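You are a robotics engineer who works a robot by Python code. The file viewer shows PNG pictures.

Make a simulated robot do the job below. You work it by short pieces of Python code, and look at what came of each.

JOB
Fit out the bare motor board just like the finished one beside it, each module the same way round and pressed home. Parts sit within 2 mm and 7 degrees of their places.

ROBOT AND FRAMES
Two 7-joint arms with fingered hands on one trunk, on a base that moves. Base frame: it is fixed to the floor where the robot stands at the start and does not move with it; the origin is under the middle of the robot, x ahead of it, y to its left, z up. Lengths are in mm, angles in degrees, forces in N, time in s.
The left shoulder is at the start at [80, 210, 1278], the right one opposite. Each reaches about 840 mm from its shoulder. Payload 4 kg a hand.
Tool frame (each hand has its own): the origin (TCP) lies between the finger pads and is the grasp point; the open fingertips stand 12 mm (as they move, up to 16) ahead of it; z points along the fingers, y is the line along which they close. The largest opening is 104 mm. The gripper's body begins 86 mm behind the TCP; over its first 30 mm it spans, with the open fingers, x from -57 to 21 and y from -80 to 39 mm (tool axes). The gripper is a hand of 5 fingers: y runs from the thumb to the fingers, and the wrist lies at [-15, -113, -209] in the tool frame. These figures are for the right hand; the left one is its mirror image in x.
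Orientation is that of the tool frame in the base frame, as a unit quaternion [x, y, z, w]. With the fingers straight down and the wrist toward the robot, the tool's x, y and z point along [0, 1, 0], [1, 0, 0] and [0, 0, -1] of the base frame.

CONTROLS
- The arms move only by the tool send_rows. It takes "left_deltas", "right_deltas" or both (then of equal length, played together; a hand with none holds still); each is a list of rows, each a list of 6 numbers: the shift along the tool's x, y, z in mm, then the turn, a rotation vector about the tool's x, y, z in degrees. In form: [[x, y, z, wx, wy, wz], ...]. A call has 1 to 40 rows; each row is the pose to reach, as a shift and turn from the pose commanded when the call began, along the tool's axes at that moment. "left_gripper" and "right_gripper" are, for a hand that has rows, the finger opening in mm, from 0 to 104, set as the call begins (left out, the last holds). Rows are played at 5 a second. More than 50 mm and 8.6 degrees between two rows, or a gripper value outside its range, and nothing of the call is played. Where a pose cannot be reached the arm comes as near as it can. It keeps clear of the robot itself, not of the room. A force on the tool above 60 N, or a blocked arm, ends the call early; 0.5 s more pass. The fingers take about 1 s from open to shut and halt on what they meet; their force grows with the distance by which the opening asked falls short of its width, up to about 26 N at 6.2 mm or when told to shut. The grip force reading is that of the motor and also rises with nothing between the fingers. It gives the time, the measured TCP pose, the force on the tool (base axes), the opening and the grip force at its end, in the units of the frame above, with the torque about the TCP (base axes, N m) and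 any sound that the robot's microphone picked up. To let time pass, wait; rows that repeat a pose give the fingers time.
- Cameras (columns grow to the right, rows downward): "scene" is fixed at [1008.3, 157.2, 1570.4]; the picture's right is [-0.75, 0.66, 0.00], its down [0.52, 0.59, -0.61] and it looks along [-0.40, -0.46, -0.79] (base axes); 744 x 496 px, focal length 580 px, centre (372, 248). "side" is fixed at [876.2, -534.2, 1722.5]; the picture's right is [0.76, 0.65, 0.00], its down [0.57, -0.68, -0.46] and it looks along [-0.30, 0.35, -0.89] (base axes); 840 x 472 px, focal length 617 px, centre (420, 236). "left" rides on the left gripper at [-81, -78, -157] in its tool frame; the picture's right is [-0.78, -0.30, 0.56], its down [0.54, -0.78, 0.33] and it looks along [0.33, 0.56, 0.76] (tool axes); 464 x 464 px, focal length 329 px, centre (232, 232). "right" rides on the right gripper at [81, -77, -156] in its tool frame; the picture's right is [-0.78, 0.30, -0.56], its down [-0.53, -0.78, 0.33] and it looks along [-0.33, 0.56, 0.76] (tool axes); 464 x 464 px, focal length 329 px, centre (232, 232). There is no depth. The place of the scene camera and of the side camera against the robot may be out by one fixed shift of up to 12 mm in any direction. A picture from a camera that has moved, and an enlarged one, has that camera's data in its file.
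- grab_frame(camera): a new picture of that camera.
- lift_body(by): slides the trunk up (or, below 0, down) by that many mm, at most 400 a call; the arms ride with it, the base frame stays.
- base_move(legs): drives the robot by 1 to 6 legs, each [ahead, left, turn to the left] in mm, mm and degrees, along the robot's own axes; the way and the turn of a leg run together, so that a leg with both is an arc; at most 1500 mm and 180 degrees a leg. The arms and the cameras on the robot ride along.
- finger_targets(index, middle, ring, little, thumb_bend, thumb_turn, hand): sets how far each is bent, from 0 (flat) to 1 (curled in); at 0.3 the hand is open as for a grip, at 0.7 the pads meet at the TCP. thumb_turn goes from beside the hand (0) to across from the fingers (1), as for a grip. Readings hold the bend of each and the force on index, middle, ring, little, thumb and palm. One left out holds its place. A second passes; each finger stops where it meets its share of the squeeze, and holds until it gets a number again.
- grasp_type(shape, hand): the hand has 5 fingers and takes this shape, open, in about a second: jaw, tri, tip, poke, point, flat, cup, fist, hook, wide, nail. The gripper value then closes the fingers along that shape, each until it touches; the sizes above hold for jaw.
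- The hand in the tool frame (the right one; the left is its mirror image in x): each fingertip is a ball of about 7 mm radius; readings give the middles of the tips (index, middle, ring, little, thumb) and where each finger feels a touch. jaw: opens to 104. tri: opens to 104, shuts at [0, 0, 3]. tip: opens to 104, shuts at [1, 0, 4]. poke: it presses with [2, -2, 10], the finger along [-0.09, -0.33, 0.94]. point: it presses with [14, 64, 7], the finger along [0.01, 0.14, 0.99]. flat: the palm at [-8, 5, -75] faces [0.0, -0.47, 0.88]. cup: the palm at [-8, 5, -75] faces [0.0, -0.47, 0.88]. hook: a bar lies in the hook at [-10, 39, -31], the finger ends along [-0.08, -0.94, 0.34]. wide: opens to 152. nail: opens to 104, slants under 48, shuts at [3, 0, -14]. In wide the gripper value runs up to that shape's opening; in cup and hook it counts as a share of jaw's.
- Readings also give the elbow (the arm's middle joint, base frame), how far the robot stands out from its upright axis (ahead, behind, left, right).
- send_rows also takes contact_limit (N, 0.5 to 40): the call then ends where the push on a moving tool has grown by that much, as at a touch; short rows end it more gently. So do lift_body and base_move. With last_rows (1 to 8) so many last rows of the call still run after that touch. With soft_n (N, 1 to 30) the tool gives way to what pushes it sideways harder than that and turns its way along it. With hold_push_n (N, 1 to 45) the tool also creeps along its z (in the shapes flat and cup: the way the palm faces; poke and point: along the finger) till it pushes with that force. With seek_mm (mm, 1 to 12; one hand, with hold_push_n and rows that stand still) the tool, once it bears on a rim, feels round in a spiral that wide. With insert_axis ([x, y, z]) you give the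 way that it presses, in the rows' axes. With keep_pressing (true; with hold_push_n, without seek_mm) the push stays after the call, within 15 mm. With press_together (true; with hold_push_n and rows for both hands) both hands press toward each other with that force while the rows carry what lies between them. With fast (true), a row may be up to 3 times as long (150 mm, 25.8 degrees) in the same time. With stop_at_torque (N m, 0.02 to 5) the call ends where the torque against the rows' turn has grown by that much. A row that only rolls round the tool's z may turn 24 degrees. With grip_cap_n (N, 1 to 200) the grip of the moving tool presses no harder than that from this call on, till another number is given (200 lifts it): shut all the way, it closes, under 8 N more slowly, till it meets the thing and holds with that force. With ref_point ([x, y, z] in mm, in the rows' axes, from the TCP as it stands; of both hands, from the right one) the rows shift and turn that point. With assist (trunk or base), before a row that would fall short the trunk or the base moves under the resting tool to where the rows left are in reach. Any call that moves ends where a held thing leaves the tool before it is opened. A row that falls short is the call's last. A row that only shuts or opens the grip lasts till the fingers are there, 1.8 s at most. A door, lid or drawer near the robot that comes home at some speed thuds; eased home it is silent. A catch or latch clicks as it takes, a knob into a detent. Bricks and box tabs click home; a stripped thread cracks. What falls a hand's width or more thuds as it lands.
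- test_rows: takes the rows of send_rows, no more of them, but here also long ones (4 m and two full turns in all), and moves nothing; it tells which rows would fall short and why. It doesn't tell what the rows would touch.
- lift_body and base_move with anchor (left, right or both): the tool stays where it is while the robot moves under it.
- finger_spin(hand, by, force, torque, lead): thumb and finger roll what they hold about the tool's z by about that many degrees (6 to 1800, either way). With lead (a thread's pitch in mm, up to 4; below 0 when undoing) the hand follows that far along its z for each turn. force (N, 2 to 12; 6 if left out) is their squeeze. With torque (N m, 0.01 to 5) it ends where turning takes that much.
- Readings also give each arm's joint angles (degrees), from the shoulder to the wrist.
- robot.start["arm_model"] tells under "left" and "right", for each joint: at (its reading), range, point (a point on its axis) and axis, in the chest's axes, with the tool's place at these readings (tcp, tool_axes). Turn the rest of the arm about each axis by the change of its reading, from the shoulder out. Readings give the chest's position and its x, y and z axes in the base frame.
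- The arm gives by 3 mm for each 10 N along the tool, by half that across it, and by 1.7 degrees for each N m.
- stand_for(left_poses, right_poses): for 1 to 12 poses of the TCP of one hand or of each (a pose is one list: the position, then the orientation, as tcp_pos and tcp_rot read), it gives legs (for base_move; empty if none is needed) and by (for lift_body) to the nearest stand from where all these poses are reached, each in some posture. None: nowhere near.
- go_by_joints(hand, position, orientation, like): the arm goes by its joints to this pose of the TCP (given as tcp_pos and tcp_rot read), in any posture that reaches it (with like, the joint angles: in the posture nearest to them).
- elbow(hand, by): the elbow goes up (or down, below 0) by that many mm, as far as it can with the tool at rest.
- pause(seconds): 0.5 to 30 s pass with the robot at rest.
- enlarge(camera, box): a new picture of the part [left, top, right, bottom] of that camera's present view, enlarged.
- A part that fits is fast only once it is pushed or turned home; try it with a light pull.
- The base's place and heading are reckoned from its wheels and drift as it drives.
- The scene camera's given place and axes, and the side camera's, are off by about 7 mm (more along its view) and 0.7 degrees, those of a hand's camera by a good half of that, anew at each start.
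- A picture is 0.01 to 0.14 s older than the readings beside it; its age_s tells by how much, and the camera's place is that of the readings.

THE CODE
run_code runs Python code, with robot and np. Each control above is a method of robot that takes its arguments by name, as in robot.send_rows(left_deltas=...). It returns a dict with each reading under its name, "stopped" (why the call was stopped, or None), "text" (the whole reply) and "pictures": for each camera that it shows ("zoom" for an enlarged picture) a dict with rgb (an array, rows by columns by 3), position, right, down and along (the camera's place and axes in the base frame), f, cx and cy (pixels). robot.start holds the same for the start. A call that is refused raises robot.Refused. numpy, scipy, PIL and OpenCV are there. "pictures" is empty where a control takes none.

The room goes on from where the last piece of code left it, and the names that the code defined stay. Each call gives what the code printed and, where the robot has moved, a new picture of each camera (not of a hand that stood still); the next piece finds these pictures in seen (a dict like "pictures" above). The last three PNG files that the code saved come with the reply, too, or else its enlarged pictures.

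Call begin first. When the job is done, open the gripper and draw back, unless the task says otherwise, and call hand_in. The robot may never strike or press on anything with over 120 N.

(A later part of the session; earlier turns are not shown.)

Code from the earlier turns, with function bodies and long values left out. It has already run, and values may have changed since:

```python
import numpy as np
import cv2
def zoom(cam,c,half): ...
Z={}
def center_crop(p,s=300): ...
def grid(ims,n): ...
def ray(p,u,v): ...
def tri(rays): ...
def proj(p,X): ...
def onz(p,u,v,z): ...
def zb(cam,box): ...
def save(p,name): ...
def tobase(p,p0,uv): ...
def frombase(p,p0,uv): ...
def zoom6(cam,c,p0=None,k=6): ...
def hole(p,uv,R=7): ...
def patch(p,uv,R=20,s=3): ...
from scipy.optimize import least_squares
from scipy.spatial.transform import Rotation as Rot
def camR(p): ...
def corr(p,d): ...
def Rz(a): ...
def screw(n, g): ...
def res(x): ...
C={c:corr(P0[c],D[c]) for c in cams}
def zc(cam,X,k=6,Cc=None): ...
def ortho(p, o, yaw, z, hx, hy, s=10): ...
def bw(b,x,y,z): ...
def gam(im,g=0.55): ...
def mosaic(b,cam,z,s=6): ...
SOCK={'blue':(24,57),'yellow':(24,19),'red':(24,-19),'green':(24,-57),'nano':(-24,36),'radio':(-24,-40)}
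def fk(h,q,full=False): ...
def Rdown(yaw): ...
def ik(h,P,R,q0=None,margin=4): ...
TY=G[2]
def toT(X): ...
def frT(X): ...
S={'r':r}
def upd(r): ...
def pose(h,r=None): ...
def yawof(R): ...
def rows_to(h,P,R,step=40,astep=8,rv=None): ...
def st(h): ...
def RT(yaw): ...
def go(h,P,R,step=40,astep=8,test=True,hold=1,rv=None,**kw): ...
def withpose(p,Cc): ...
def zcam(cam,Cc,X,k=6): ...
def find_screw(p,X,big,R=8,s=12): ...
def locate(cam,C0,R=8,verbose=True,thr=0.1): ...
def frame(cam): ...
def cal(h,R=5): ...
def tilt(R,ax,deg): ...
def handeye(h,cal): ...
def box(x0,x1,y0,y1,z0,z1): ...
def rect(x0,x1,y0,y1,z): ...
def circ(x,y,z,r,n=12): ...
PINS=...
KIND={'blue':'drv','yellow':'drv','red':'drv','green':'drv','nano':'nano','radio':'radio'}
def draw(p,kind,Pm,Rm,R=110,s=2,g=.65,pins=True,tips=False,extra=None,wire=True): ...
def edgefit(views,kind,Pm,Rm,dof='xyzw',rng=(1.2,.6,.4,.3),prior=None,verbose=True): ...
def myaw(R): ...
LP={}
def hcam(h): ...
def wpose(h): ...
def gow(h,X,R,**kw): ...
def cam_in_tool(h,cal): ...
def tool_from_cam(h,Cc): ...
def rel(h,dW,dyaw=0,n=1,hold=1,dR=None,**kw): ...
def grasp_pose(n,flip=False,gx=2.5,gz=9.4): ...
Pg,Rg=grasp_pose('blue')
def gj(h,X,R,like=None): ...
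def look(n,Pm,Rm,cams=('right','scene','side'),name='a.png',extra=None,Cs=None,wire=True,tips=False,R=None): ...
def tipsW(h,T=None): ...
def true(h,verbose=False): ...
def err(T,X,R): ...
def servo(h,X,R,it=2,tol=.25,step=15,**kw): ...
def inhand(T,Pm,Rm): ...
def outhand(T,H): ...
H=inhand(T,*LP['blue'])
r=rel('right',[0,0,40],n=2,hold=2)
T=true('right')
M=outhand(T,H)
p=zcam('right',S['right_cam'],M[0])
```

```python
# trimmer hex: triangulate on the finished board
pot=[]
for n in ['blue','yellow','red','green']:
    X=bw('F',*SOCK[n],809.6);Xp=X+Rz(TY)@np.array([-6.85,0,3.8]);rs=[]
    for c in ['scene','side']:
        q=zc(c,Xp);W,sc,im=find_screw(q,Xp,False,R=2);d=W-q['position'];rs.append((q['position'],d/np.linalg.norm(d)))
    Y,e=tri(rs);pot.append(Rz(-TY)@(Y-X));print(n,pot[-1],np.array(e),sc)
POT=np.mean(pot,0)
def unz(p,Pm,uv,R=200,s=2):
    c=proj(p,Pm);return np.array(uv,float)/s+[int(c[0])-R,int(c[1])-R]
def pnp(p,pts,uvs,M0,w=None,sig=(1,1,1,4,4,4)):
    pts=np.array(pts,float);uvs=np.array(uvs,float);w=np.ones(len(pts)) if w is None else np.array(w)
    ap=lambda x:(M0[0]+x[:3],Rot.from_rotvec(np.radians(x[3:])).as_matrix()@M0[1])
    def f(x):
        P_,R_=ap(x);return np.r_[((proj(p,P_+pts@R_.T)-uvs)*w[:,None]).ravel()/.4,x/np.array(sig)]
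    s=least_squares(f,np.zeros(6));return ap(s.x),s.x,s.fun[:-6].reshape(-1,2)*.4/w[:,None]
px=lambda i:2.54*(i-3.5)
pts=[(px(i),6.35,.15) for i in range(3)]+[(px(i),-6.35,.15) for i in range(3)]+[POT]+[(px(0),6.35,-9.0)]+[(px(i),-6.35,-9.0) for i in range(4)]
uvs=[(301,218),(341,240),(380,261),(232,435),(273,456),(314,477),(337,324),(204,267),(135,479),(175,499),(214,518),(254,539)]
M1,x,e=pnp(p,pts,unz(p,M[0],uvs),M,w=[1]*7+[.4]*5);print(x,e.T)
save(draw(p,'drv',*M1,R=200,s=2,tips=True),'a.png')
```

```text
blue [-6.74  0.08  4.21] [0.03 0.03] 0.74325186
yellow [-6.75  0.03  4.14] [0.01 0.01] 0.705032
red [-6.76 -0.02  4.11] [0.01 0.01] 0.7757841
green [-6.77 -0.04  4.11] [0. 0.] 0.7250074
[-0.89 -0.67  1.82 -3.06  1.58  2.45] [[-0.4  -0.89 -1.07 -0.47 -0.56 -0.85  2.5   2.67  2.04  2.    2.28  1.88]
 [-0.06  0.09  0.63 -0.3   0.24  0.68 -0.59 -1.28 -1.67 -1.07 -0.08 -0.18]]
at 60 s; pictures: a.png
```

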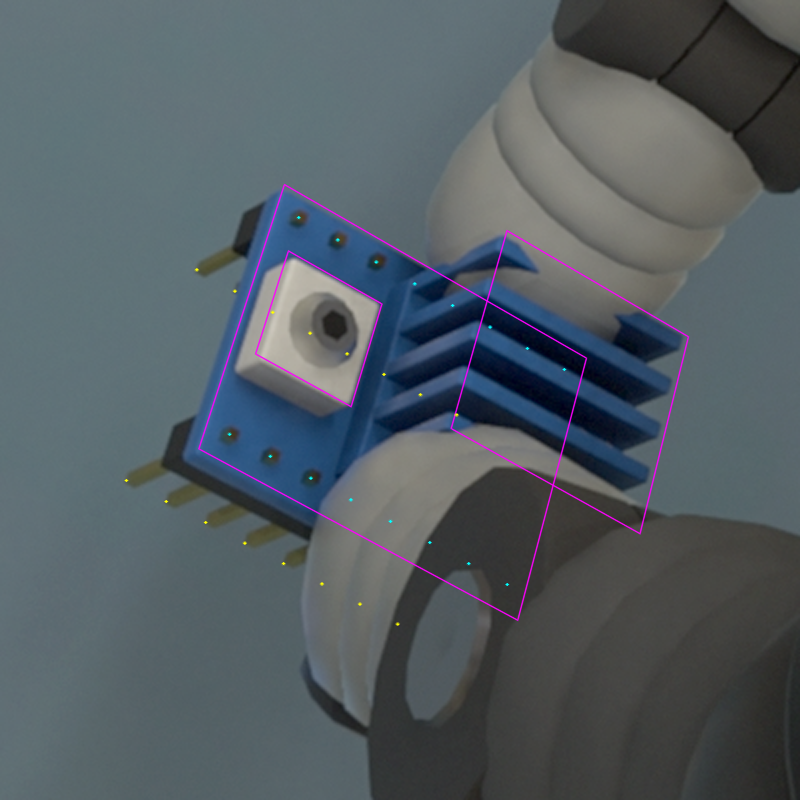

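```python
def find_dot(p,X,R=.6,s=25,Rm=None):
    # pin head: colour differs from the surrounding board
    im=ortho(p,X,0,X[2],2,2,s).astype(np.float32);n=2*s
    yy,xx=np.mgrid[0:2*n,0:2*n];u=v=n-.5
    for it in range(4):
        d=np.hypot(xx-u,yy-v)/s
        bg=np.median(im[(d>.7)&(d<1.0)],0)
        t=np.linalg.norm(im-bg,axis=2)*(d<.7)
        t=np.clip(t-.35*t.max(),0,.35*t.max())
        u=(t*xx).sum()/t.sum();v=(t*yy).sum()/t.sum()
    return X+np.array([2-(v+.5)/s,2-(u+.5)/s,0])
def rayto(p,W):
    d=W-p['position'];return p['position'],d/np.linalg.norm(d)
for n in SOCK:
    X=bw('F',*SOCK[n],809.6);qs=[zc(c,X) for c in ['scene','side']];out=[]
    pins=PINS[KIND[n]]
    if KIND[n]=='drv': pins=[pins[0],pins[1],pins[8],pins[9]]
    for x,y in pins:
        Xp=X+Rz(TY)@np.array([x,y,.3]);Y,e=tri([rayto(q,find_dot(q,Xp)) for q in qs]);out.append(Rz(-TY)@(Y-X)-[x,y,0])
    print(n,np.median(out,0),np.std(out,0))
for n in LP:
    X,Rm=LP[n];qs=[withpose(Z[n,c],C[c]) for c in ['scene','side']];out=[]
    pins=PINS[KIND[n]]
    if KIND[n]=='drv': pins=[pins[0],pins[1],pins[8],pins[9]]
    for x,y in pins:
        Xp=X+Rm@np.array([x,y,.2]);Y,e=tri([rayto(q,find_dot(q,Xp)) for q in qs]);out.append(Rm.T@(Y-X)-[x,y,0])
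    print('loose',n,np.median(out,0),np.std(out,0))
    if KIND[n]=='drv':
        Xp=X+Rm@POT;Y,e=tri([rayto(q,find_screw(q,Xp,False,R=2)[0]) for q in qs]);print('   pot',Rm.T@(Y-X),e[0])
save(np.zeros((8,8,3),np.uint8),'z.png')
```

```text
blue [0.02 0.05 0.29] [0.01 0.02 0.01]
yellow [0.06 0.02 0.47] [0.01 0.02 0.02]
red [ 0.06 -0.04  0.31] [0.01 0.04 0.04]
green [ 0.05 -0.05  0.33] [0.01 0.02 0.03]
nano [-0.02  0.03  0.27] [0.04 0.02 0.05]
radio [-0.01 -0.02  0.76] [0.04 0.05 0.12]
loose red [-0.   -0.09  0.49] [0.06 0.03 0.17]
   pot [-6.81 -0.05  4.07] 0.009247837529197351
loose blue [-0.05  0.03  0.33] [0.01 0.01 0.05]
   pot [-6.85  0.03  4.17] 0.006917458673406416
loose green [0.14 0.02 0.4 ] [0.02 0.03 0.02]
   pot [-6.67  0.02  4.11] 0.0012081541844564574
loose nano [0.   0.04 0.35] [0.03 0.02 0.03]
loose yellow [-0.03  0.    0.5 ] [0.   0.05 0.05]
   pot [-6.83  0.02  4.17] 0.0031527912204174424
loose radio [0.12 0.01 0.67] [0.05 0.04 0.25]
at 60 s; pictures: z.png
```

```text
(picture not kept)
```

```python
POT=np.array([-6.78,0,4.14])
for L in [-9,-9.5,-10]:
  for dzz in [.35,.5]:
    pts=[(px(i),6.35,dzz) for i in range(3)]+[(px(i),-6.35,dzz) for i in range(3)]+[POT]+[(px(0),6.35,L)]+[(px(i),-6.35,L) for i in range(4)]
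    M1,x,e=pnp(p,pts,unz(p,M[0],uvs),M,w=[1]*7+[.4]*5);print(L,dzz,x,np.sqrt((e**2).mean()))
print(e.T)
c=proj(p,M[0]);u,v=int(c[0]),int(c[1])
im=gam(p['rgb'],.55)[v-130:v+100,u-150:u+160]
save(cv2.resize(im,None,fx=4,fy=4,interpolation=cv2.INTER_CUBIC),'a.png');print(u-150,v-130)
```

```text
-9 0.35 [-0.86 -0.64  1.6  -3.05  1.58  2.48] 0.8920390355771368
-9 0.5 [-0.81 -0.61  1.39 -3.02  1.52  2.51] 0.6438383324520507
-9.5 0.35 [-0.38 -0.24  0.77 -2.48  0.72  2.75] 0.49738931480351356
-9.5 0.5 [-0.33 -0.2   0.56 -2.44  0.64  2.78] 0.305334733268391
-10 0.35 [ 0.07  0.15 -0.   -1.92 -0.13  3.02] 0.27662966594934457
-10 0.5 [ 0.12  0.19 -0.22 -1.87 -0.21  3.05] 0.311023896642959
[[ 0.24 -0.04  0.   -0.    0.08 -0.01 -0.16  0.26 -0.36 -0.33  0.03 -0.29]
 [ 0.05 -0.31 -0.26 -0.1  -0.07 -0.13  0.5   0.98  0.14  0.17  0.62 -0.02]]
81 101
at 60 s; pictures: a.png
```

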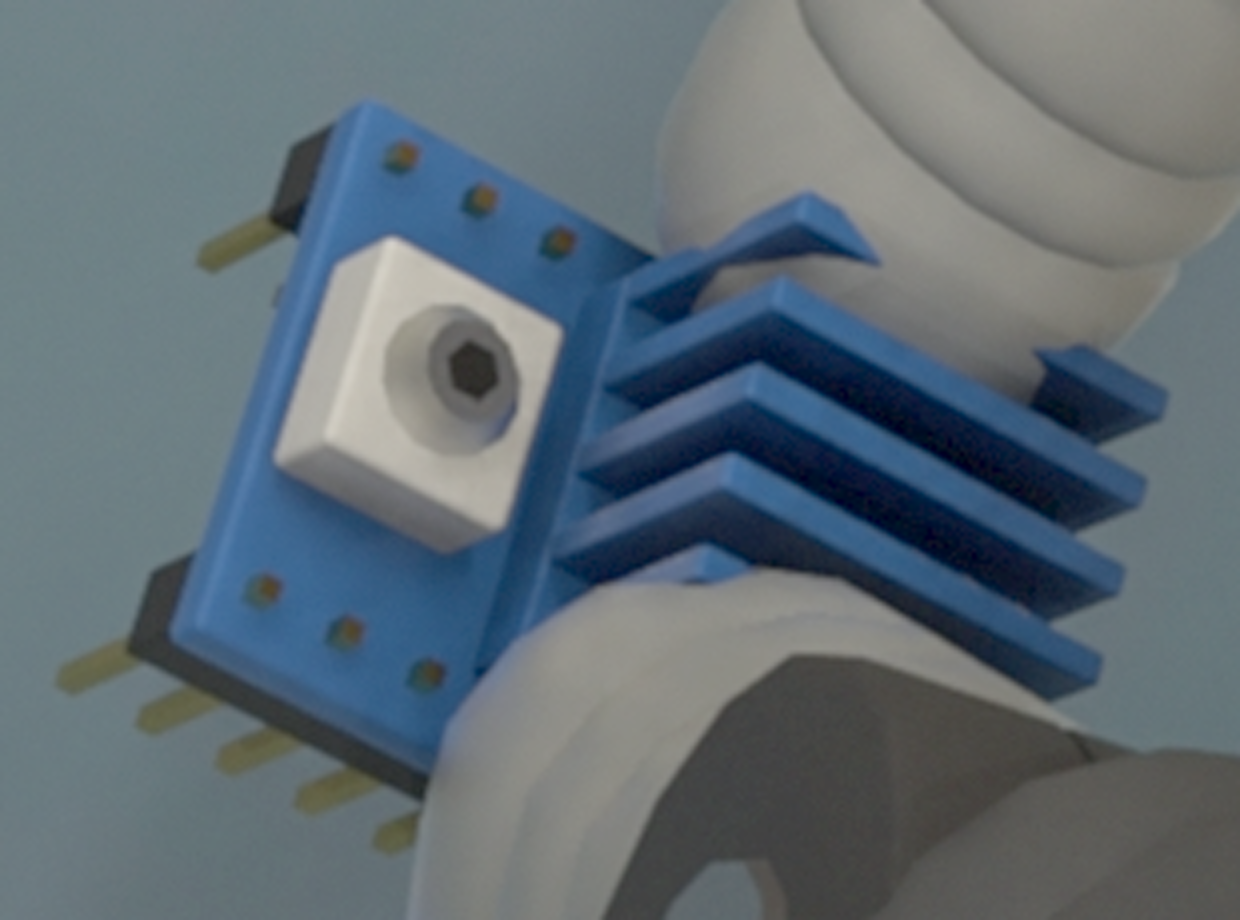

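```python
o4=np.array([81,101])
U=[(402,158),(480,200),(559,243),(264,590),(345,633),(426,675),(473,369),(207,259),(68,680),(149,720),(228,761),(307,799),(386,839)]
Uf=[(804,207),(776,291),(751,377),(728,466),(1164,404),(1143,490),(1120,579),(1098,672)]
uv=np.array(U+Uf)/4+o4
base=[(px(i),6.35,.35) for i in range(3)]+[(px(i),-6.35,.35) for i in range(3)]+[POT]
def allp(g): return np.array(base+[(px(0),6.35,g[0])]+[(px(i),-6.35,g[0]) for i in range(5)]+[(x,k*g[4],g[3]) for x in g[1:3] for k in (2,1,0,-1)])
def f(x):
    P_=M[0]+x[:3];R_=Rot.from_rotvec(np.radians(x[3:6])).as_matrix()@M[1]
    return np.r_[((proj(p,P_+allp(x[6:])@R_.T)-uv)/.3).ravel(),x[:6]/[1,1,1,4,4,4],(x[6:]-[-10,-2.5,9.5,10.7,2.6])/.5]
s=least_squares(f,np.r_[np.zeros(6),-10,-2.5,9.5,10.7,2.6]);print(s.x,s.fun[:-11].std()*.3)
print(np.sqrt(np.diag(np.linalg.inv(s.jac.T@s.jac))))
GD=s.x[6:].copy();DRVP=allp(GD)
M1=(M[0]+s.x[:3],Rot.from_rotvec(np.radians(s.x[3:6])).as_matrix()@M[1])
H=inhand(T,*M1);print(H)
REF={'p':p,'uv':uv,'pts':DRVP}
def tool_for(Pm,Rm,H):
    R=Rm@H[1].T;return Pm-R@H[0],R
def seat(n,dz=0): return bw('B',*SOCK[n],809.6+dz),Rz(TY)
X,R=tool_for(*seat('blue',40),H);gow('right',X,R);st('right')
X,R=tool_for(*seat('blue',14),H);servo('right',X,R)
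M=outhand(S['right_true'],H)
V=look('blue',*M,Cs={'right':S['right_cam']},tips=True)
```

```text
[ 0.    0.06  0.08 -2.21 -0.02  2.9  -9.98 -2.43  9.36 10.76  2.53] 0.30846356278311865
[0.13 0.1  0.25 0.12 0.16 0.08 0.07 0.04 0.04 0.05 0.01]
(array([ 3.47, -0.26,  9.94]), array([[-1.  ,  0.05,  0.  ],
       [ 0.05,  1.  ,  0.04],
       [-0.  ,  0.04, -1.  ]]))
right T [725.08  33.48 862.6 ] yaw 86.9 z [ -0.3    3.99 -99.92] F [-0.7, 0.6, -0.8] w 10.8 16.3 q [-4.6, 13.8, -5.4, 103.5, 40.6, -102.8, -62.1] elb [ 477.44 -136.82  910.3 ] chest z 1208.2
  err T [ -0.35  -0.79 -25.89] [-0.02 -0.11  0.03] screws 10
  err T [0.26 1.14 0.98] [-0.01 -0.12  0.03] screws 8
  err T [-0.42 -0.67  0.32] [0.24 0.31 0.03] screws 8
at 64 s; pictures: scene, right, side, a.png
```

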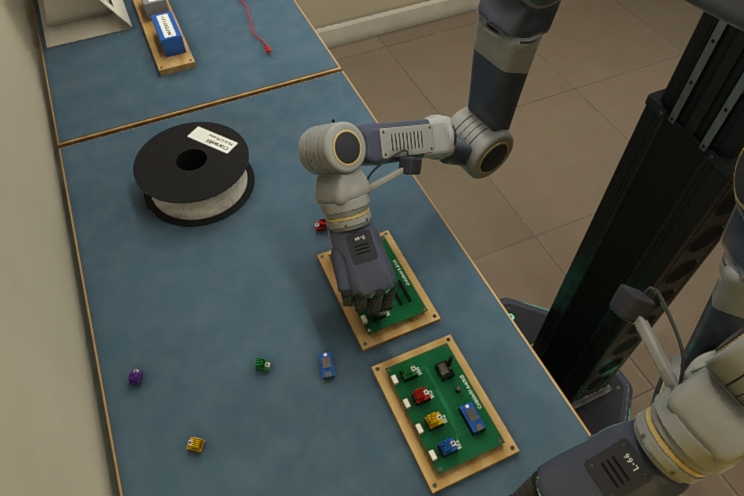

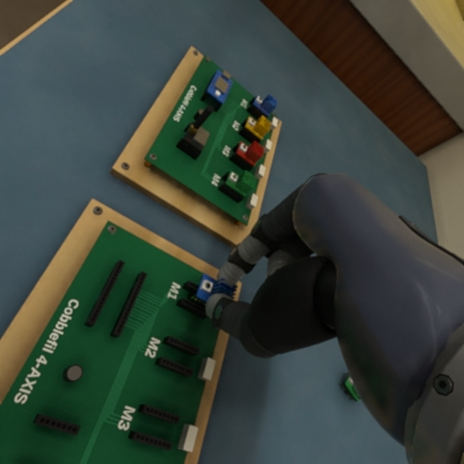

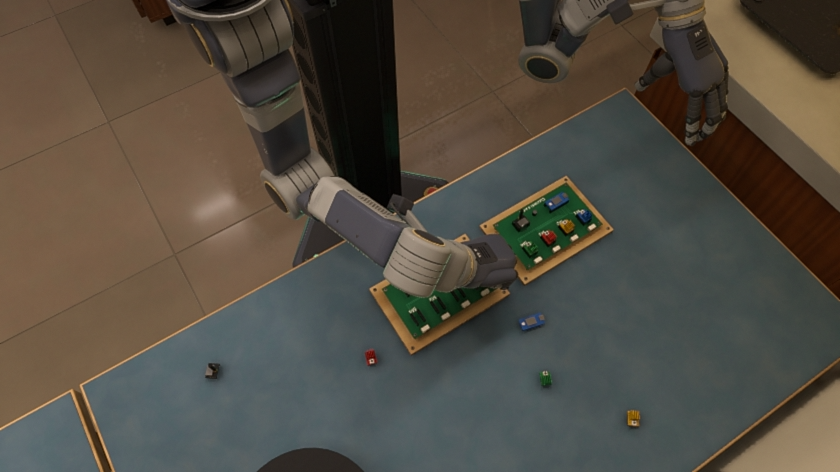

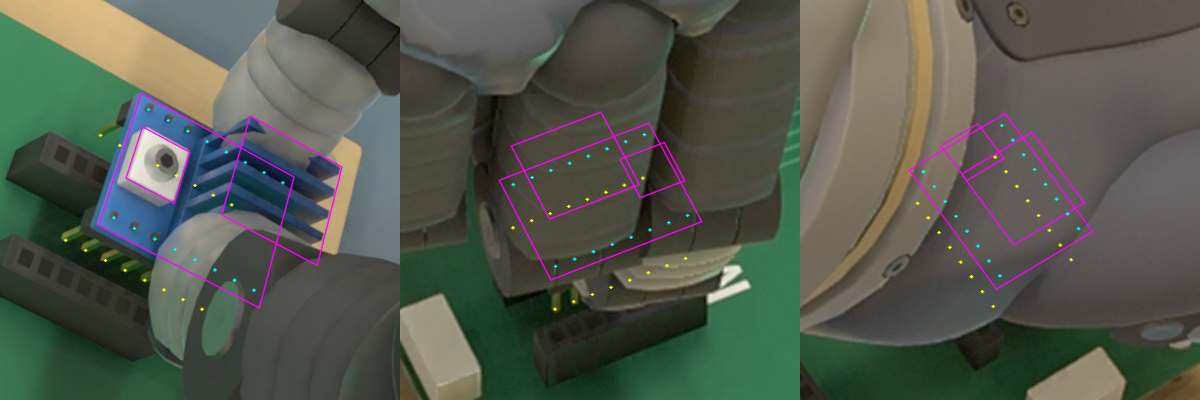

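```python
T0=true('right');prev=T0;cum=np.zeros(3)
for d in [(0,0,0),(0,-.3,0),(0,-.3,0),(0,-.3,0),(0,.3,0),(0,.3,0),(.3,0,0),(.3,0,0),(-.3,0,0),(-.3,0,0),(0,0,-1),(0,0,-1),(0,0,1),(0,0,1),(0,0,3),(0,0,-3)]:
    rel('right',frT(d),hold=3);T=true('right');cum+=d
    print(d,'moved',toT(T[0]-prev[0]),'true-cmd',toT(T[0]-T0[0])-cum,'rot',toT(np.degrees(Rot.from_matrix(T[1]@T0[1].T).as_rotvec())),'read-true',toT(wpose('right')[0]-T[0]),S['r']['chest position']);prev=T
save(np.zeros((8,8,3),np.uint8),'z.png')
```

```text
(0, 0, 0) moved [-0.13 -0.09 -0.05] true-cmd [-0.13 -0.09 -0.05] rot [0.01 0.03 0.  ] read-true [-0.77  0.24  0.65] [352.6, -36.3, 1208.3]
(0, -0.3, 0) moved [ 0.03 -0.01  0.03] true-cmd [-0.09  0.21 -0.02] rot [0.01 0.03 0.  ] read-true [-0.8   0.25  0.62] [352.6, -36.3, 1208.3]
(0, -0.3, 0) moved [ 0.06 -1.39 -0.46] true-cmd [-0.04 -0.89 -0.48] rot [ 0.01  0.03 -0.01] read-true [ 0.1  -1.1  -0.62] [352.6, -36.3, 1208.3]
(0, -0.3, 0) moved [ 0.    0.03 -0.02] true-cmd [-0.03 -0.56 -0.5 ] rot [ 0.01  0.02 -0.  ] read-true [ 0.1  -1.13 -0.6 ] [352.6, -36.3, 1208.3]
(0, 0.3, 0) moved [-0.01  0.91  0.53] true-cmd [-0.04  0.06  0.03] rot [0.01 0.01 0.  ] read-true [-1.41 -0.21 -0.43] [352.6, -36.3, 1208.3]
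(0, 0.3, 0) moved [-0.01 -0.03 -0.04] true-cmd [-0.05 -0.27 -0.01] rot [0.01 0.02 0.  ] read-true [-1.4  -0.18 -0.49] [352.6, -36.3, 1208.3]
(0.3, 0, 0) moved [ 0.   -0.01 -0.01] true-cmd [-0.35 -0.28 -0.01] rot [ 0.01  0.02 -0.  ] read-true [-1.4  -0.18 -0.49] [352.6, -36.3, 1208.3]
(0.3, 0, 0) moved [ 0.48 -0.47  0.54] true-cmd [-0.17 -0.75  0.52] rot [ 0.01  0.03 -0.  ] read-true [-0.02  0.04  1.48] [352.6, -36.3, 1208.3]
(-0.3, 0, 0) moved [-0.4  -0.03 -0.44] true-cmd [-0.27 -0.78  0.08] rot [ 0.    0.02 -0.  ] read-true [-0.03  0.05  1.42] [352.6, -36.3, 1208.3]
(-0.3, 0, 0) moved [-0.02 -0.01 -0.  ] true-cmd [ 0.01 -0.79  0.08] rot [ 0.    0.02 -0.  ] read-true [-0.01  0.06  1.42] [352.6, -36.3, 1208.3]
(0, 0, -1) moved [-0.25 -0.21 -0.78] true-cmd [-0.24 -1.    0.29] rot [ 0.01  0.01 -0.01] read-true [-0.17  0.24  0.31] [352.5, -36.3, 1208.3]
(0, 0, -1) moved [ 0.42  0.4  -1.03] true-cmd [ 0.18 -0.6   0.27] rot [0.01 0.01 0.  ] read-true [-0.8   0.51  0.53] [352.5, -36.3, 1208.3]
(0, 0, 1) moved [-0.07 -0.54  1.03] true-cmd [ 0.11 -1.14  0.29] rot [ 0.01  0.02 -0.  ] read-true [1.05 0.03 1.11] [352.6, -36.3, 1208.3]
(0, 0, 1) moved [0.31 0.38 0.9 ] true-cmd [ 0.43 -0.76  0.19] rot [0.01 0.03 0.01] read-true [-0.53 -0.64  0.61] [352.6, -36.3, 1208.3]
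(0, 0, 3) moved [-0.41 -0.09  2.58] true-cmd [ 0.01 -0.85 -0.23] rot [0.   0.02 0.01] read-true [-0.54  0.48  0.13] [352.6, -36.3, 1208.3]
(0, 0, -3) moved [ 0.03  0.89 -2.54] true-cmd [0.04 0.03 0.23] rot [ 0.01  0.02 -0.  ] read-true [-0.9   0.32  0.37] [352.6, -36.3, 1208.3]
at 78 s; pictures: scene, side, z.png
```

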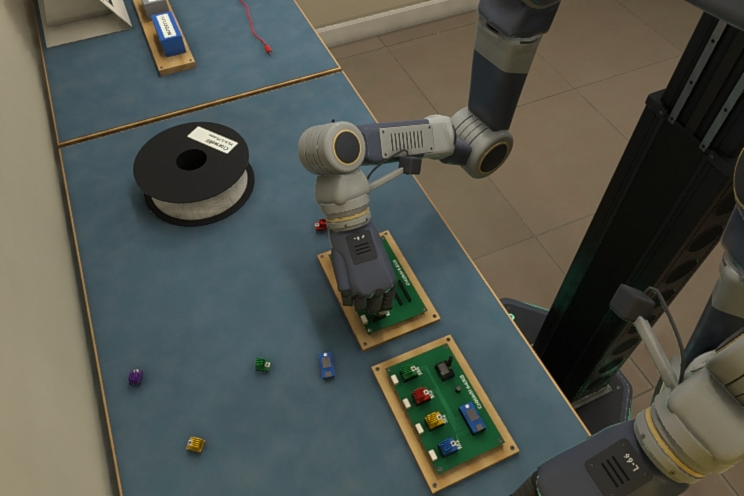

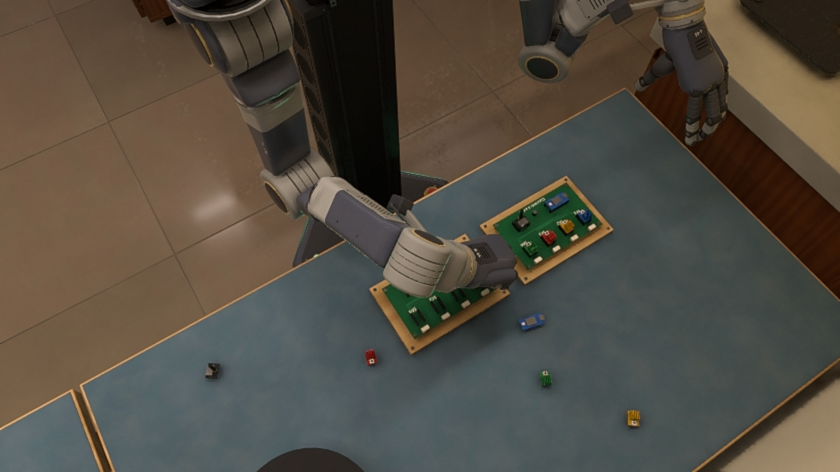

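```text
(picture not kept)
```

```python
def track(ref,p,idx=None,W=9,Sr=45):
    a=cv2.cvtColor(ref['p']['rgb'],cv2.COLOR_RGB2GRAY).astype(np.float32);b=cv2.cvtColor(p['rgb'],cv2.COLOR_RGB2GRAY).astype(np.float32)
    a=np.log(a+10);b=np.log(b+10)
    uv0=(ref['uv']-[ref['p']['cx'],ref['p']['cy']])*p['f']/ref['p']['f']+[p['cx'],p['cy']]
    out=[];sc=[]
    for i in (idx if idx is not None else range(len(uv0))):
        t=cv2.getRectSubPix(a,(2*W+1,2*W+1),tuple(map(float,ref['uv'][i]-.5)))
        g=uv0[i] if 'guess' not in ref else ref['guess'][i]
        w=cv2.getRectSubPix(b,(2*(W+Sr)+1,2*(W+Sr)+1),tuple(map(float,g-.5)))
        m=cv2.matchTemplate(w,t,cv2.TM_CCOEFF_NORMED);j,k=np.unravel_index(np.argmax(m),m.shape)
        sub=lambda l,c,r:0.5*(l-r)/(l-2*c+r)
        du=sub(*m[j,k-1:k+2]) if 0<k<2*Sr else 0;dv=sub(*m[j-1:j+2,k]) if 0<j<2*Sr else 0
        out.append(g+[k-Sr+du,j-Sr+dv]);sc.append(m[j,k])
    return np.array(out),np.array(sc)
def held(h='right',verbose=True):
    """pose of the held module from a new picture; updates H"""
    global H
    T=true(h);M=outhand(T,H);p=zcam(h,S[h+'_cam'],M[0]);S['p']=p
    REF['guess']=proj(p,M[0]+REF['pts']@M[1].T)
    idx=REF.get('idx',list(range(len(REF['pts']))))
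    uv,sc=track(REF,p,idx,Sr=9);ok=sc>.8
    if ok.sum()<5: print('  track lost',sc);return M
    pts=REF['pts'][idx][ok];uv=uv[ok]
    for _ in range(3):
        M1,x,e=pnp(p,pts,uv,M,sig=(.4,.4,.3,2,2,2));en=np.linalg.norm(e,axis=1)
        if en.max()<1.2 or len(pts)<=5: break
        k=en<en.max();pts=pts[k];uv=uv[k]
    if verbose: print('  in-hand change',toT(x[:3]),toT(x[3:]),'n',len(pts),'rms %.2f'%e.std())
    H=inhand(T,*M1);return M1
def merr(n,M):
    """error of pin-tip centre against the socket (table frame), pins' height above socket top, rotation"""
    tip=M[0]+M[1]@np.array([0,0,-10.05]);d=toT(tip-bw('B',*SOCK[n],805.5))
    return d,toT(np.degrees(Rot.from_matrix(M[1]@Rz(TY).T).as_rotvec()))
def align(n,hgt,it=8,tol=.22,h='right'):
    for i in range(it+1):
        M=held(h,verbose=(i==0));d,w=merr(n,M);print('  tips',d,'rot',w)
        if i==it or (np.linalg.norm(d[:2])<tol and abs(d[2]-hgt)<.5 and np.linalg.norm(w)<.7): break
        X,R=tool_for(*seat(n,hgt+5.95),H);dd,ww=err(S[h+'_true'],X,R)
        if np.linalg.norm(w)<.5: ww=ww*0;dd=frT([-d[0],-d[1],hgt-d[2]])
        g=1 if np.linalg.norm(dd[:2])>1.2 else .7
        rel(h,dd*[g,g,1 if abs(dd[2])>1.2 else .7],dR=ww,n=int(max(1,np.ceil(np.linalg.norm(dd)/8))),hold=3)
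    return M
M=align('blue',2.5,it=3)
M=align('blue',1.2)
V=look('blue',*M,Cs={'right':S['right_cam']},tips=True,cams=('right','scene'))
q=V['scene'];Xp=M[0]+M[1]@np.array([px(7),6.35,-10])
save(np.hstack([draw(q,'drv',M[0],M[1],R=90,s=4,tips=True,g=.5),draw(V['right'],'drv',*M,R=180,s=2,wire=False,g=.5)]),'a.png')
```

```text
in-hand change [-0.14  0.29 -0.08] [-0.18 -0.2  -1.87] n 13 rms 0.27
  tips [0.45 0.58 7.85] rot [-0.42 -0.49 -1.9 ]
  tips [-0.07  0.13  3.17] rot [-0.12 -0.04  0.02]
  tips [ 0.02 -0.42  1.75] rot [-0.25 -0.04  0.01]
  tips [-0.49 -0.46  2.43] rot [-0.3   0.03  0.04]
  in-hand change [-0.01 -0.02  0.03] [-0.02  0.    0.  ] n 11 rms 0.33
  tips [-0.5  -0.48  2.45] rot [-0.31  0.04  0.05]
  tips [0.48 0.   1.11] rot [-0.32 -0.16  0.12]
  tips [-0.11 -0.07  1.57] rot [-0.19 -0.19  0.12]
at 83 s; pictures: scene, right, side, a.png
```

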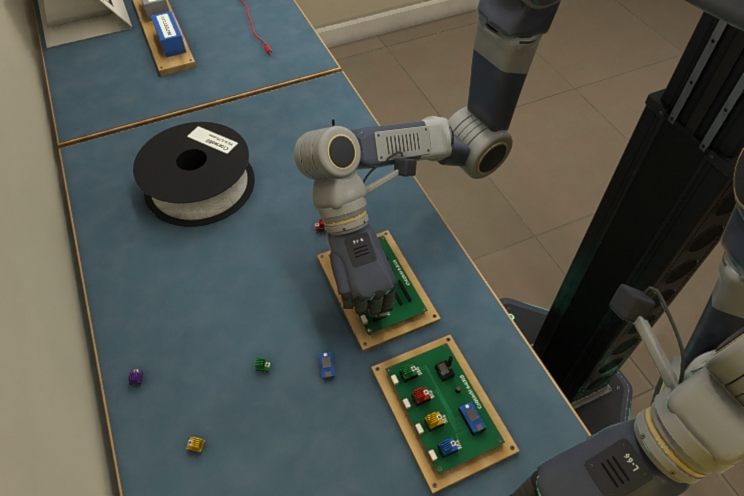

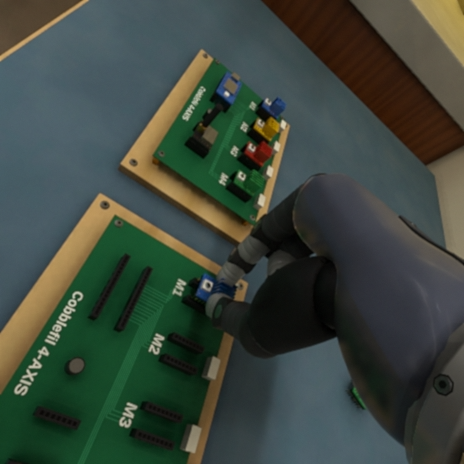

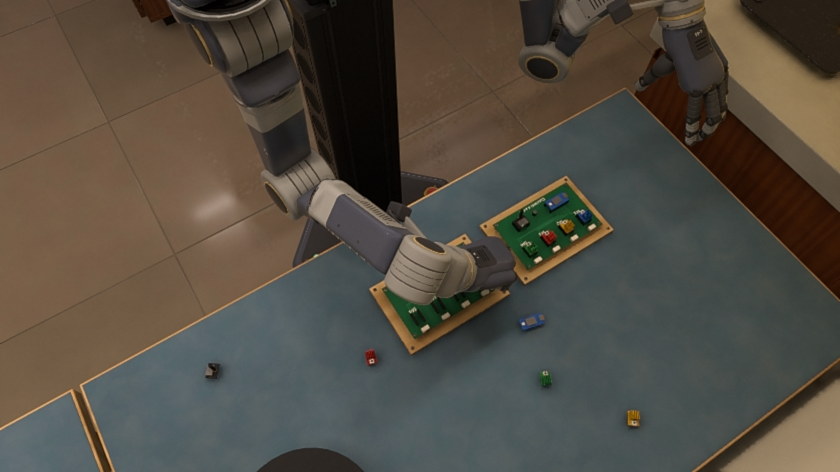

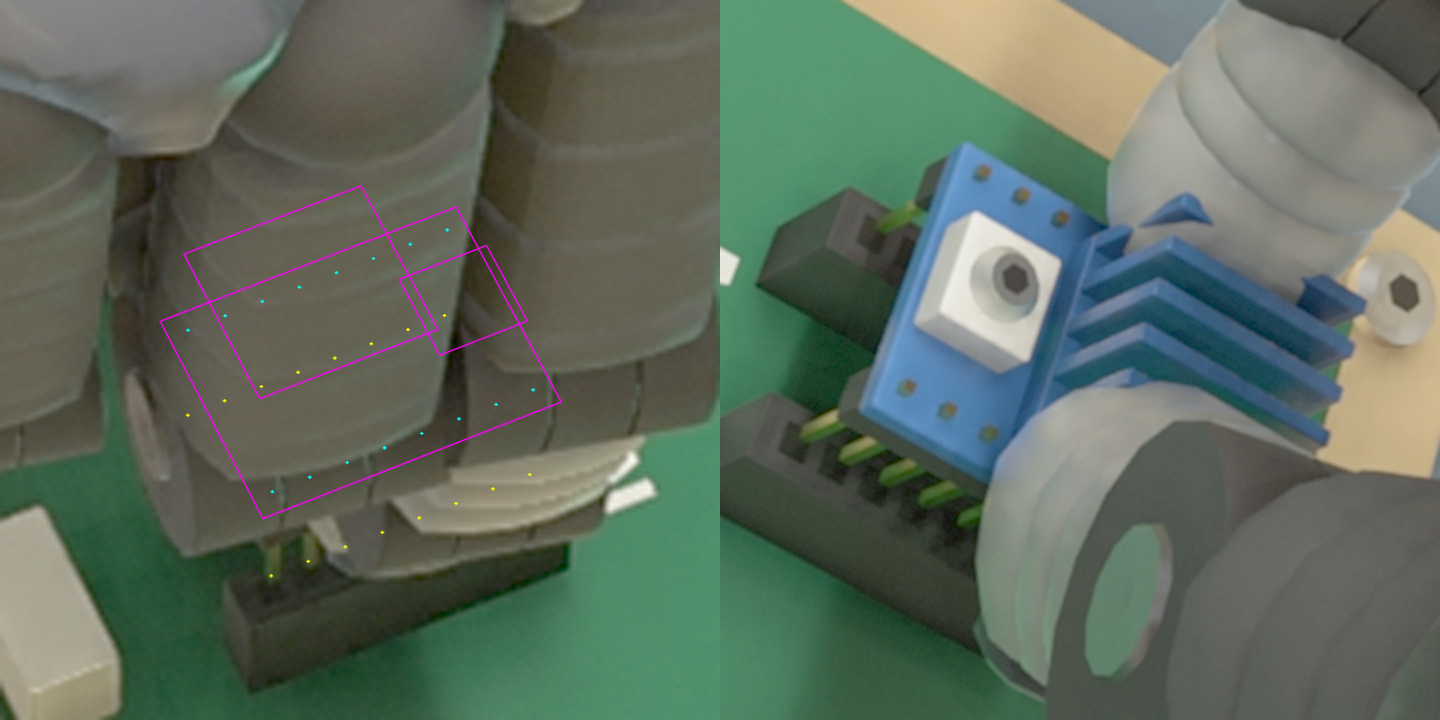

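```python
def down(n,dz,lim=4,h='right',**kw):
    r=rel(h,[0,0,-dz],n=max(1,int(round(dz/.7))),hold=3,contact_limit=lim,**kw)
    M=held(h);d,w=merr(n,M);print('tips',d,'rot',w,'F',toT(r.get(h+'_mean force',r[h+'_force'])),r[h+'_finger forces'],[l for l in r['text'].split('\n') if 'sound' in l or 'click' in l]);return M
def show(n,M,h='right'):
    q=zc('scene',M[0]);save(np.hstack([draw(q,KIND[n],*M,R=90,s=3,wire=False,g=.5),draw(S['p'],KIND[n],*M,R=135,s=2,wire=False,g=.5)]),'a.png')
M=down('blue',2.6)
show('blue',M)
```

```text
in-hand change [-0.02  0.24 -1.78] [-5.26  7.54  1.96] n 8 rms 1.20
tips [-1.76 -0.66 -2.26] rot [-5.42  7.31  2.1 ] F [0.61 0.18 2.57] [13.9, 0.0, 0.0, 0.1, 13.7, 0.0] []
at 84 s; pictures: scene, side, a.png
```

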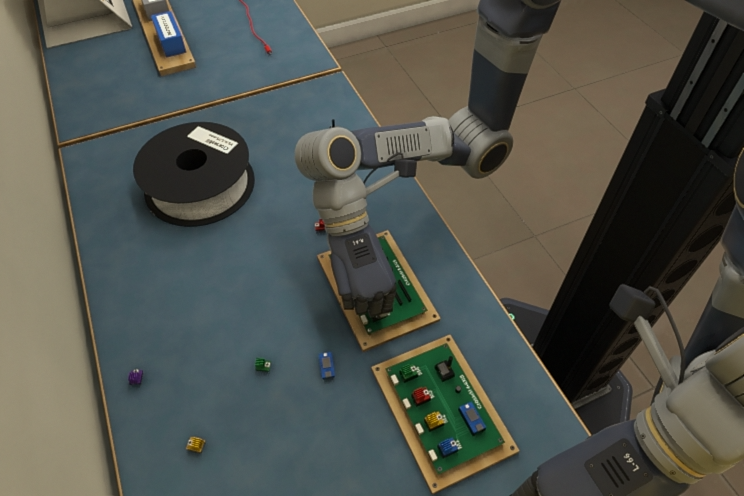

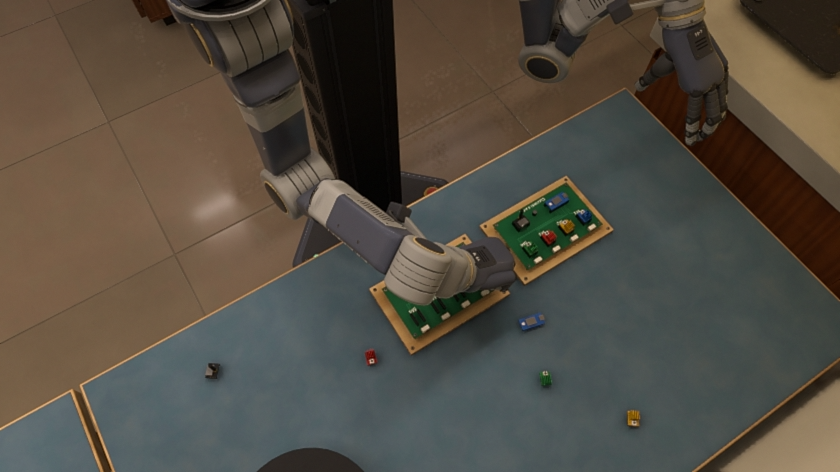

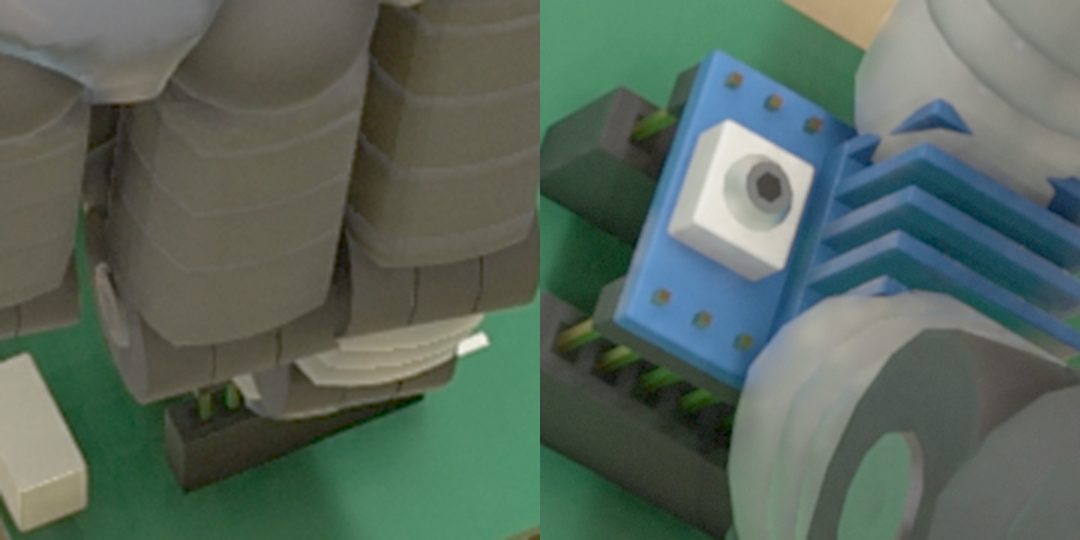

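```python
p=S['p'];T=S['right_true'];H0=inhand(T,*M) 
REF.pop('guess',None)
uv,sc=track(REF,p,Sr=14);uv0=(REF['uv']-[REF['p']['cx'],REF['p']['cy']])*p['f']/REF['p']['f']+[p['cx'],p['cy']]
print(np.c_[uv-uv0,sc].T)
Hn=(np.array([3.47,-.26,9.94]),np.diag([-1.,1,-1]));Mn=outhand(T,Hn)
ok=sc>.8;M1,x,e=pnp(p,REF['pts'][ok],uv[ok],Mn,sig=(1,1,1,5,5,5));print(x,e.T,merr('blue',M1))
print(toT(T[0]-bw('B',*SOCK['blue'],805.5)),S['r']['right_touch'],S['r']['right_fingertips'])
save(np.hstack([draw(p,'drv',*M1,R=200,s=2,tips=True,g=.5,extra=[M1[0]+M1[1]@a for a in REF['pts']]),draw(p,'drv',*M1,R=200,s=2,wire=False,g=.5)[:,:700]]),'a.png')
```

```text
[[  2.84   2.49   2.31   1.67   1.55   0.95   2.69   2.09   2.21  -0.21  -7.97  -8.06  -2.95   3.34   2.3    2.33   1.35 -10.27  -7.93  -6.36   6.4 ]
 [ -2.67  -1.49  -1.53  -4.4   -3.94  -3.23  -3.37   4.2    2.65   4.03   6.26   8.05   6.37  -2.3   -3.93  -2.71  -3.06   0.99   1.07  -0.79  -3.05]
 [  0.83   0.75   0.67   0.98   0.97   0.78   0.98   0.62   0.77   0.68   0.67   0.68   0.64   0.98   0.87   0.96   0.95   0.83   0.87   0.87   0.72]]
[ 2.61  2.09 -5.32 -3.4   5.51  2.52] [[-3.24  0.6  -0.64 -0.15 -2.66 -0.17  0.41  1.41  3.    1.07  0.36]
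 [ 1.15 -2.11 -2.28 -0.15  1.21  2.39  0.54 -0.18  0.45 -0.67 -0.3 ]] (array([ 0.8 ,  2.31, -5.98]), array([-2.22,  4.51,  1.39]))
[ 3.23 -0.33 19.28] [[1.3, 6.1, 3.3], None, None, None, [-0.4, -5.3, 1.3]] [[1.2, 9.8, 2.9], [-7.9, -2.4, -57.8], [-24.7, -4.1, -66.4], [-36.9, -4.9, -70.0], [0.3, -9.9, 2.6]]
at 84 s; pictures: a.png
```

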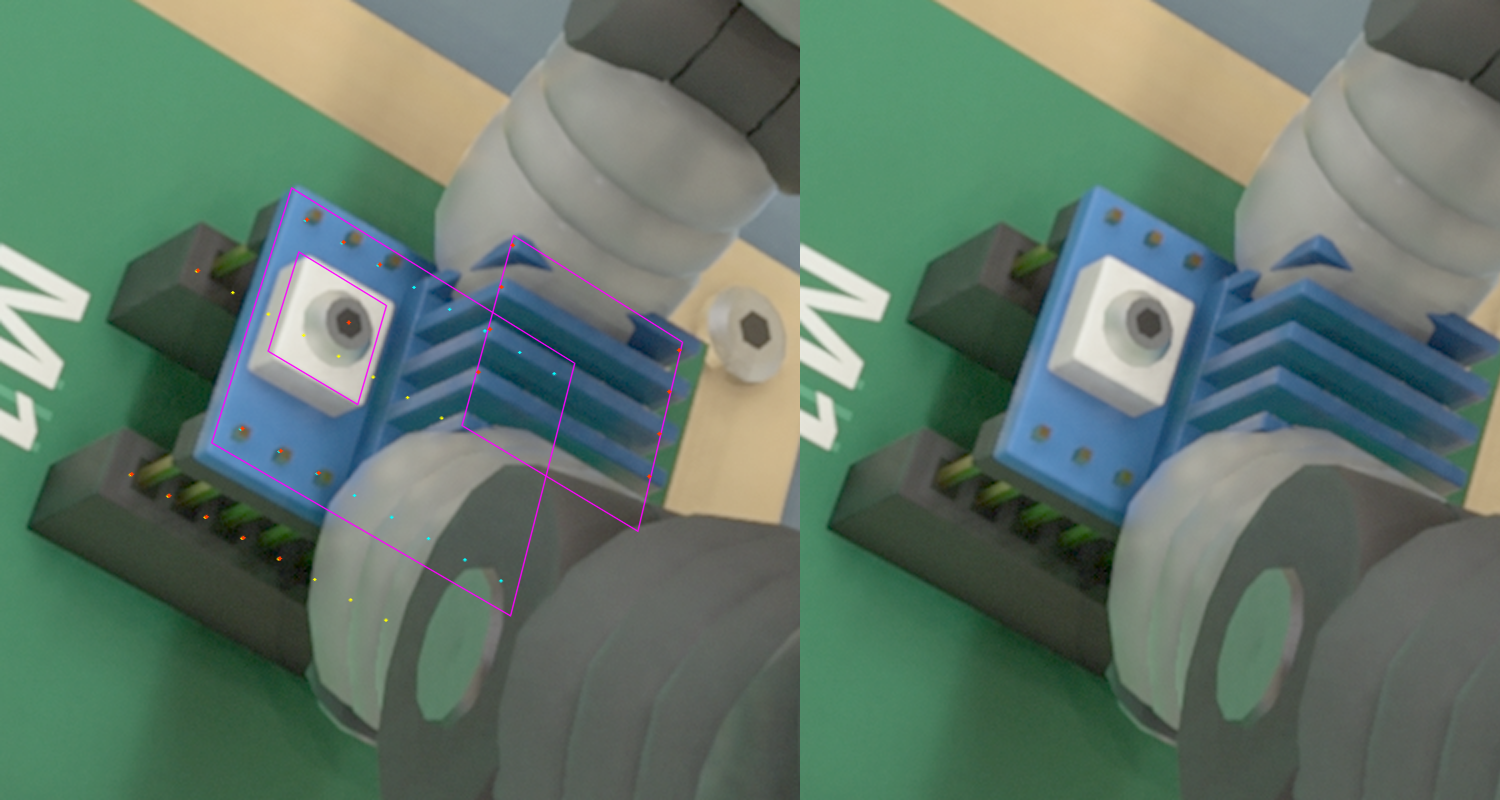

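```python
def track(ref,p,idx=None,W=8,Sr=45):
    prep=lambda q:cv2.GaussianBlur(np.log(q['rgb'].astype(np.float32)+15),(0,0),.8)
    a=prep(ref['p']);b=prep(p)
    uv0=(ref['uv']-[ref['p']['cx'],ref['p']['cy']])*p['f']/ref['p']['f']+[p['cx'],p['cy']]
    sub3=lambda im,n,c:np.stack([cv2.getRectSubPix(np.ascontiguousarray(im[...,k]),(2*n+1,2*n+1),tuple(map(float,c-.5))) for k in range(3)],-1)
    out=[];sc=[]
    for i in (idx if idx is not None else range(len(uv0))):
        t=sub3(a,W,ref['uv'][i]);g=uv0[i] if 'guess' not in ref else ref['guess'][i]
        m=cv2.matchTemplate(sub3(b,W+Sr,g),t,cv2.TM_CCOEFF_NORMED);j,k=np.unravel_index(np.argmax(m),m.shape)
        sub=lambda l,c,r:0.5*(l-r)/(l-2*c+r)
        du=sub(*m[j,k-1:k+2]) if 0<k<2*Sr else 0;dv=sub(*m[j-1:j+2,k]) if 0<j<2*Sr else 0
        out.append(g+[k-Sr+du,j-Sr+dv]);sc.append(m[j,k] if (0<k<2*Sr and 0<j<2*Sr) else 0)
    return np.array(out),np.array(sc)
REF['idx']=[0,1,2,3,4,5,6,14,15,16]
def held(h='right',verbose=True):
    global H
    T=true(h);M=outhand(T,H);p=zcam(h,S[h+'_cam'],M[0]);S['p']=p
    REF['guess']=proj(p,M[0]+REF['pts']@M[1].T)
    idx=REF['idx'];uv,sc=track(REF,p,idx,Sr=11);ok=sc>.65
    if ok.sum()<5: print('  track lost',sc);return M
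    pts=REF['pts'][idx][ok];uv=uv[ok]
    fit=lambda k:pnp(p,pts[k],uv[k],M,sig=(.4,.4,.2,2,2,2))
    k=np.ones(len(pts),bool)
    while True:
        M1,x,e=fit(k)
        if np.linalg.norm(e,axis=1).max()<1.0 or k.sum()<=5: break
        c=[(fit(k&(np.arange(len(k))!=i))[2].std(),i) for i in np.where(k)[0]];k[min(c)[1]]=False
    if verbose: print('  in-hand change',toT(x[:3]),toT(x[3:]),'n',k.sum(),'rms %.2f'%e.std())
    if e.std()>.7: print('  poor fit, not kept');return M
    H=inhand(T,*M1);return M1
H=(np.array([3.5,0,10.0]),Rot.from_rotvec(np.radians([2,0,-1])).as_matrix()@np.diag([-1.,1,-1]))
for i in range(3):
    M=held();print(merr('blue',M),H[0])
save(draw(S['p'],'drv',*M,R=200,s=2,tips=True,g=.5),'a.png')
```

```text
in-hand change [0.19 0.08 0.04] [-0.73 -0.52  0.97] n 10 rms 0.20
(array([-0.07,  0.28, -0.7 ]), array([-0.02, -0.28,  0.96])) [3.31 0.08 9.96]
  in-hand change [-0.   -0.01  0.02] [-0.06  0.06 -0.02] n 10 rms 0.21
(array([-0.08,  0.25, -0.68]), array([-0.07, -0.22,  0.95])) [3.32 0.07 9.94]
  in-hand change [-0.   -0.01  0.01] [-0.01 -0.   -0.01] n 10 rms 0.20
(array([-0.08,  0.24, -0.66]), array([-0.08, -0.23,  0.94])) [3.32 0.06 9.92]
at 84 s; pictures: a.png
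```

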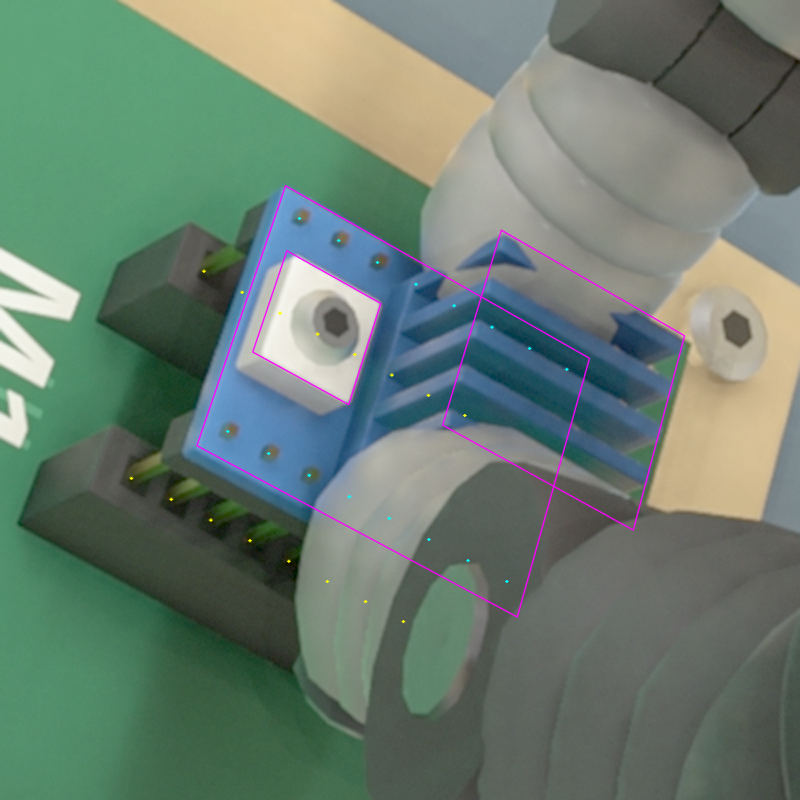

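```python
M=down('blue',1.5,lim=6)
M=down('blue',1.5,lim=6)
show('blue',M);print(S['r']['text'][-900:])
```

```text
in-hand change [-0.13  0.19  0.04] [0.54 1.8  0.17] n 10 rms 0.22
tips [ 0.08  0.35 -1.24] rot [0.51 1.56 1.13] F [0.5  0.55 2.96] [14.3, 0.1, 0.0, 0.0, 13.5, 0.0] []
  in-hand change [0.07 0.15 0.02] [-0.17  2.01  0.46] n 10 rms 0.30
tips [ 0.37  0.69 -2.17] rot [0.38 3.5  1.55] F [0.71 0.62 5.45] [14.5, 0.0, 0.0, 0.0, 14.4, 0.0] []
_rot: [0.16, 0.987, 0.025, 0.003]
right_force: [1.0, 0.0, 5.9]
right_mean force: [0.86, 0.38, 5.45]
right_wrist_torque: [0.01, 0.02, 0.0]
right_width: 11.1
right_finger_force: 15.6
right_shape: tip
right_bend: [0.69, 1.0, 1.0, 1.0, 0.66, 1.0]
right_finger forces: [14.5, 0.0, 0.0, 0.0, 14.4, 0.0]
right_fingertips: [[1.2, 9.8, 2.9], [-7.9, -2.4, -57.8], [-24.7, -4.1, -66.4], [-36.9, -4.9, -70.0], [0.3, -9.9, 2.6]]
right_touch: [[1.3, 6.4, 3.4], -, -, -, [-0.5, -5.2, 2.6]]
right_joint angles: [-3.9, 11.2, -5.5, 98.5, 40.6, -98.3, -69.1]
right_elbow: [403.5, -268.7, 910.5]
right joints allow a turn about the tool's z of: [140.0, -160.0]
trunk travel left (down, up): [-583.0, 257.0]
robot x, y, heading: [347.1, -32.7, -17.3]
stands out: [442.0, 270.0, 373.0, 278.0]
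chest position: [352.2, -36.2, 1208.3]
chest axes: [[0.9554, -0.2952, -0.0013], [0.2952, 0.9554, -0.0006], [0.0015, 0.0002, 1.0]]
at 87 s; pictures: scene, side, a.png
```

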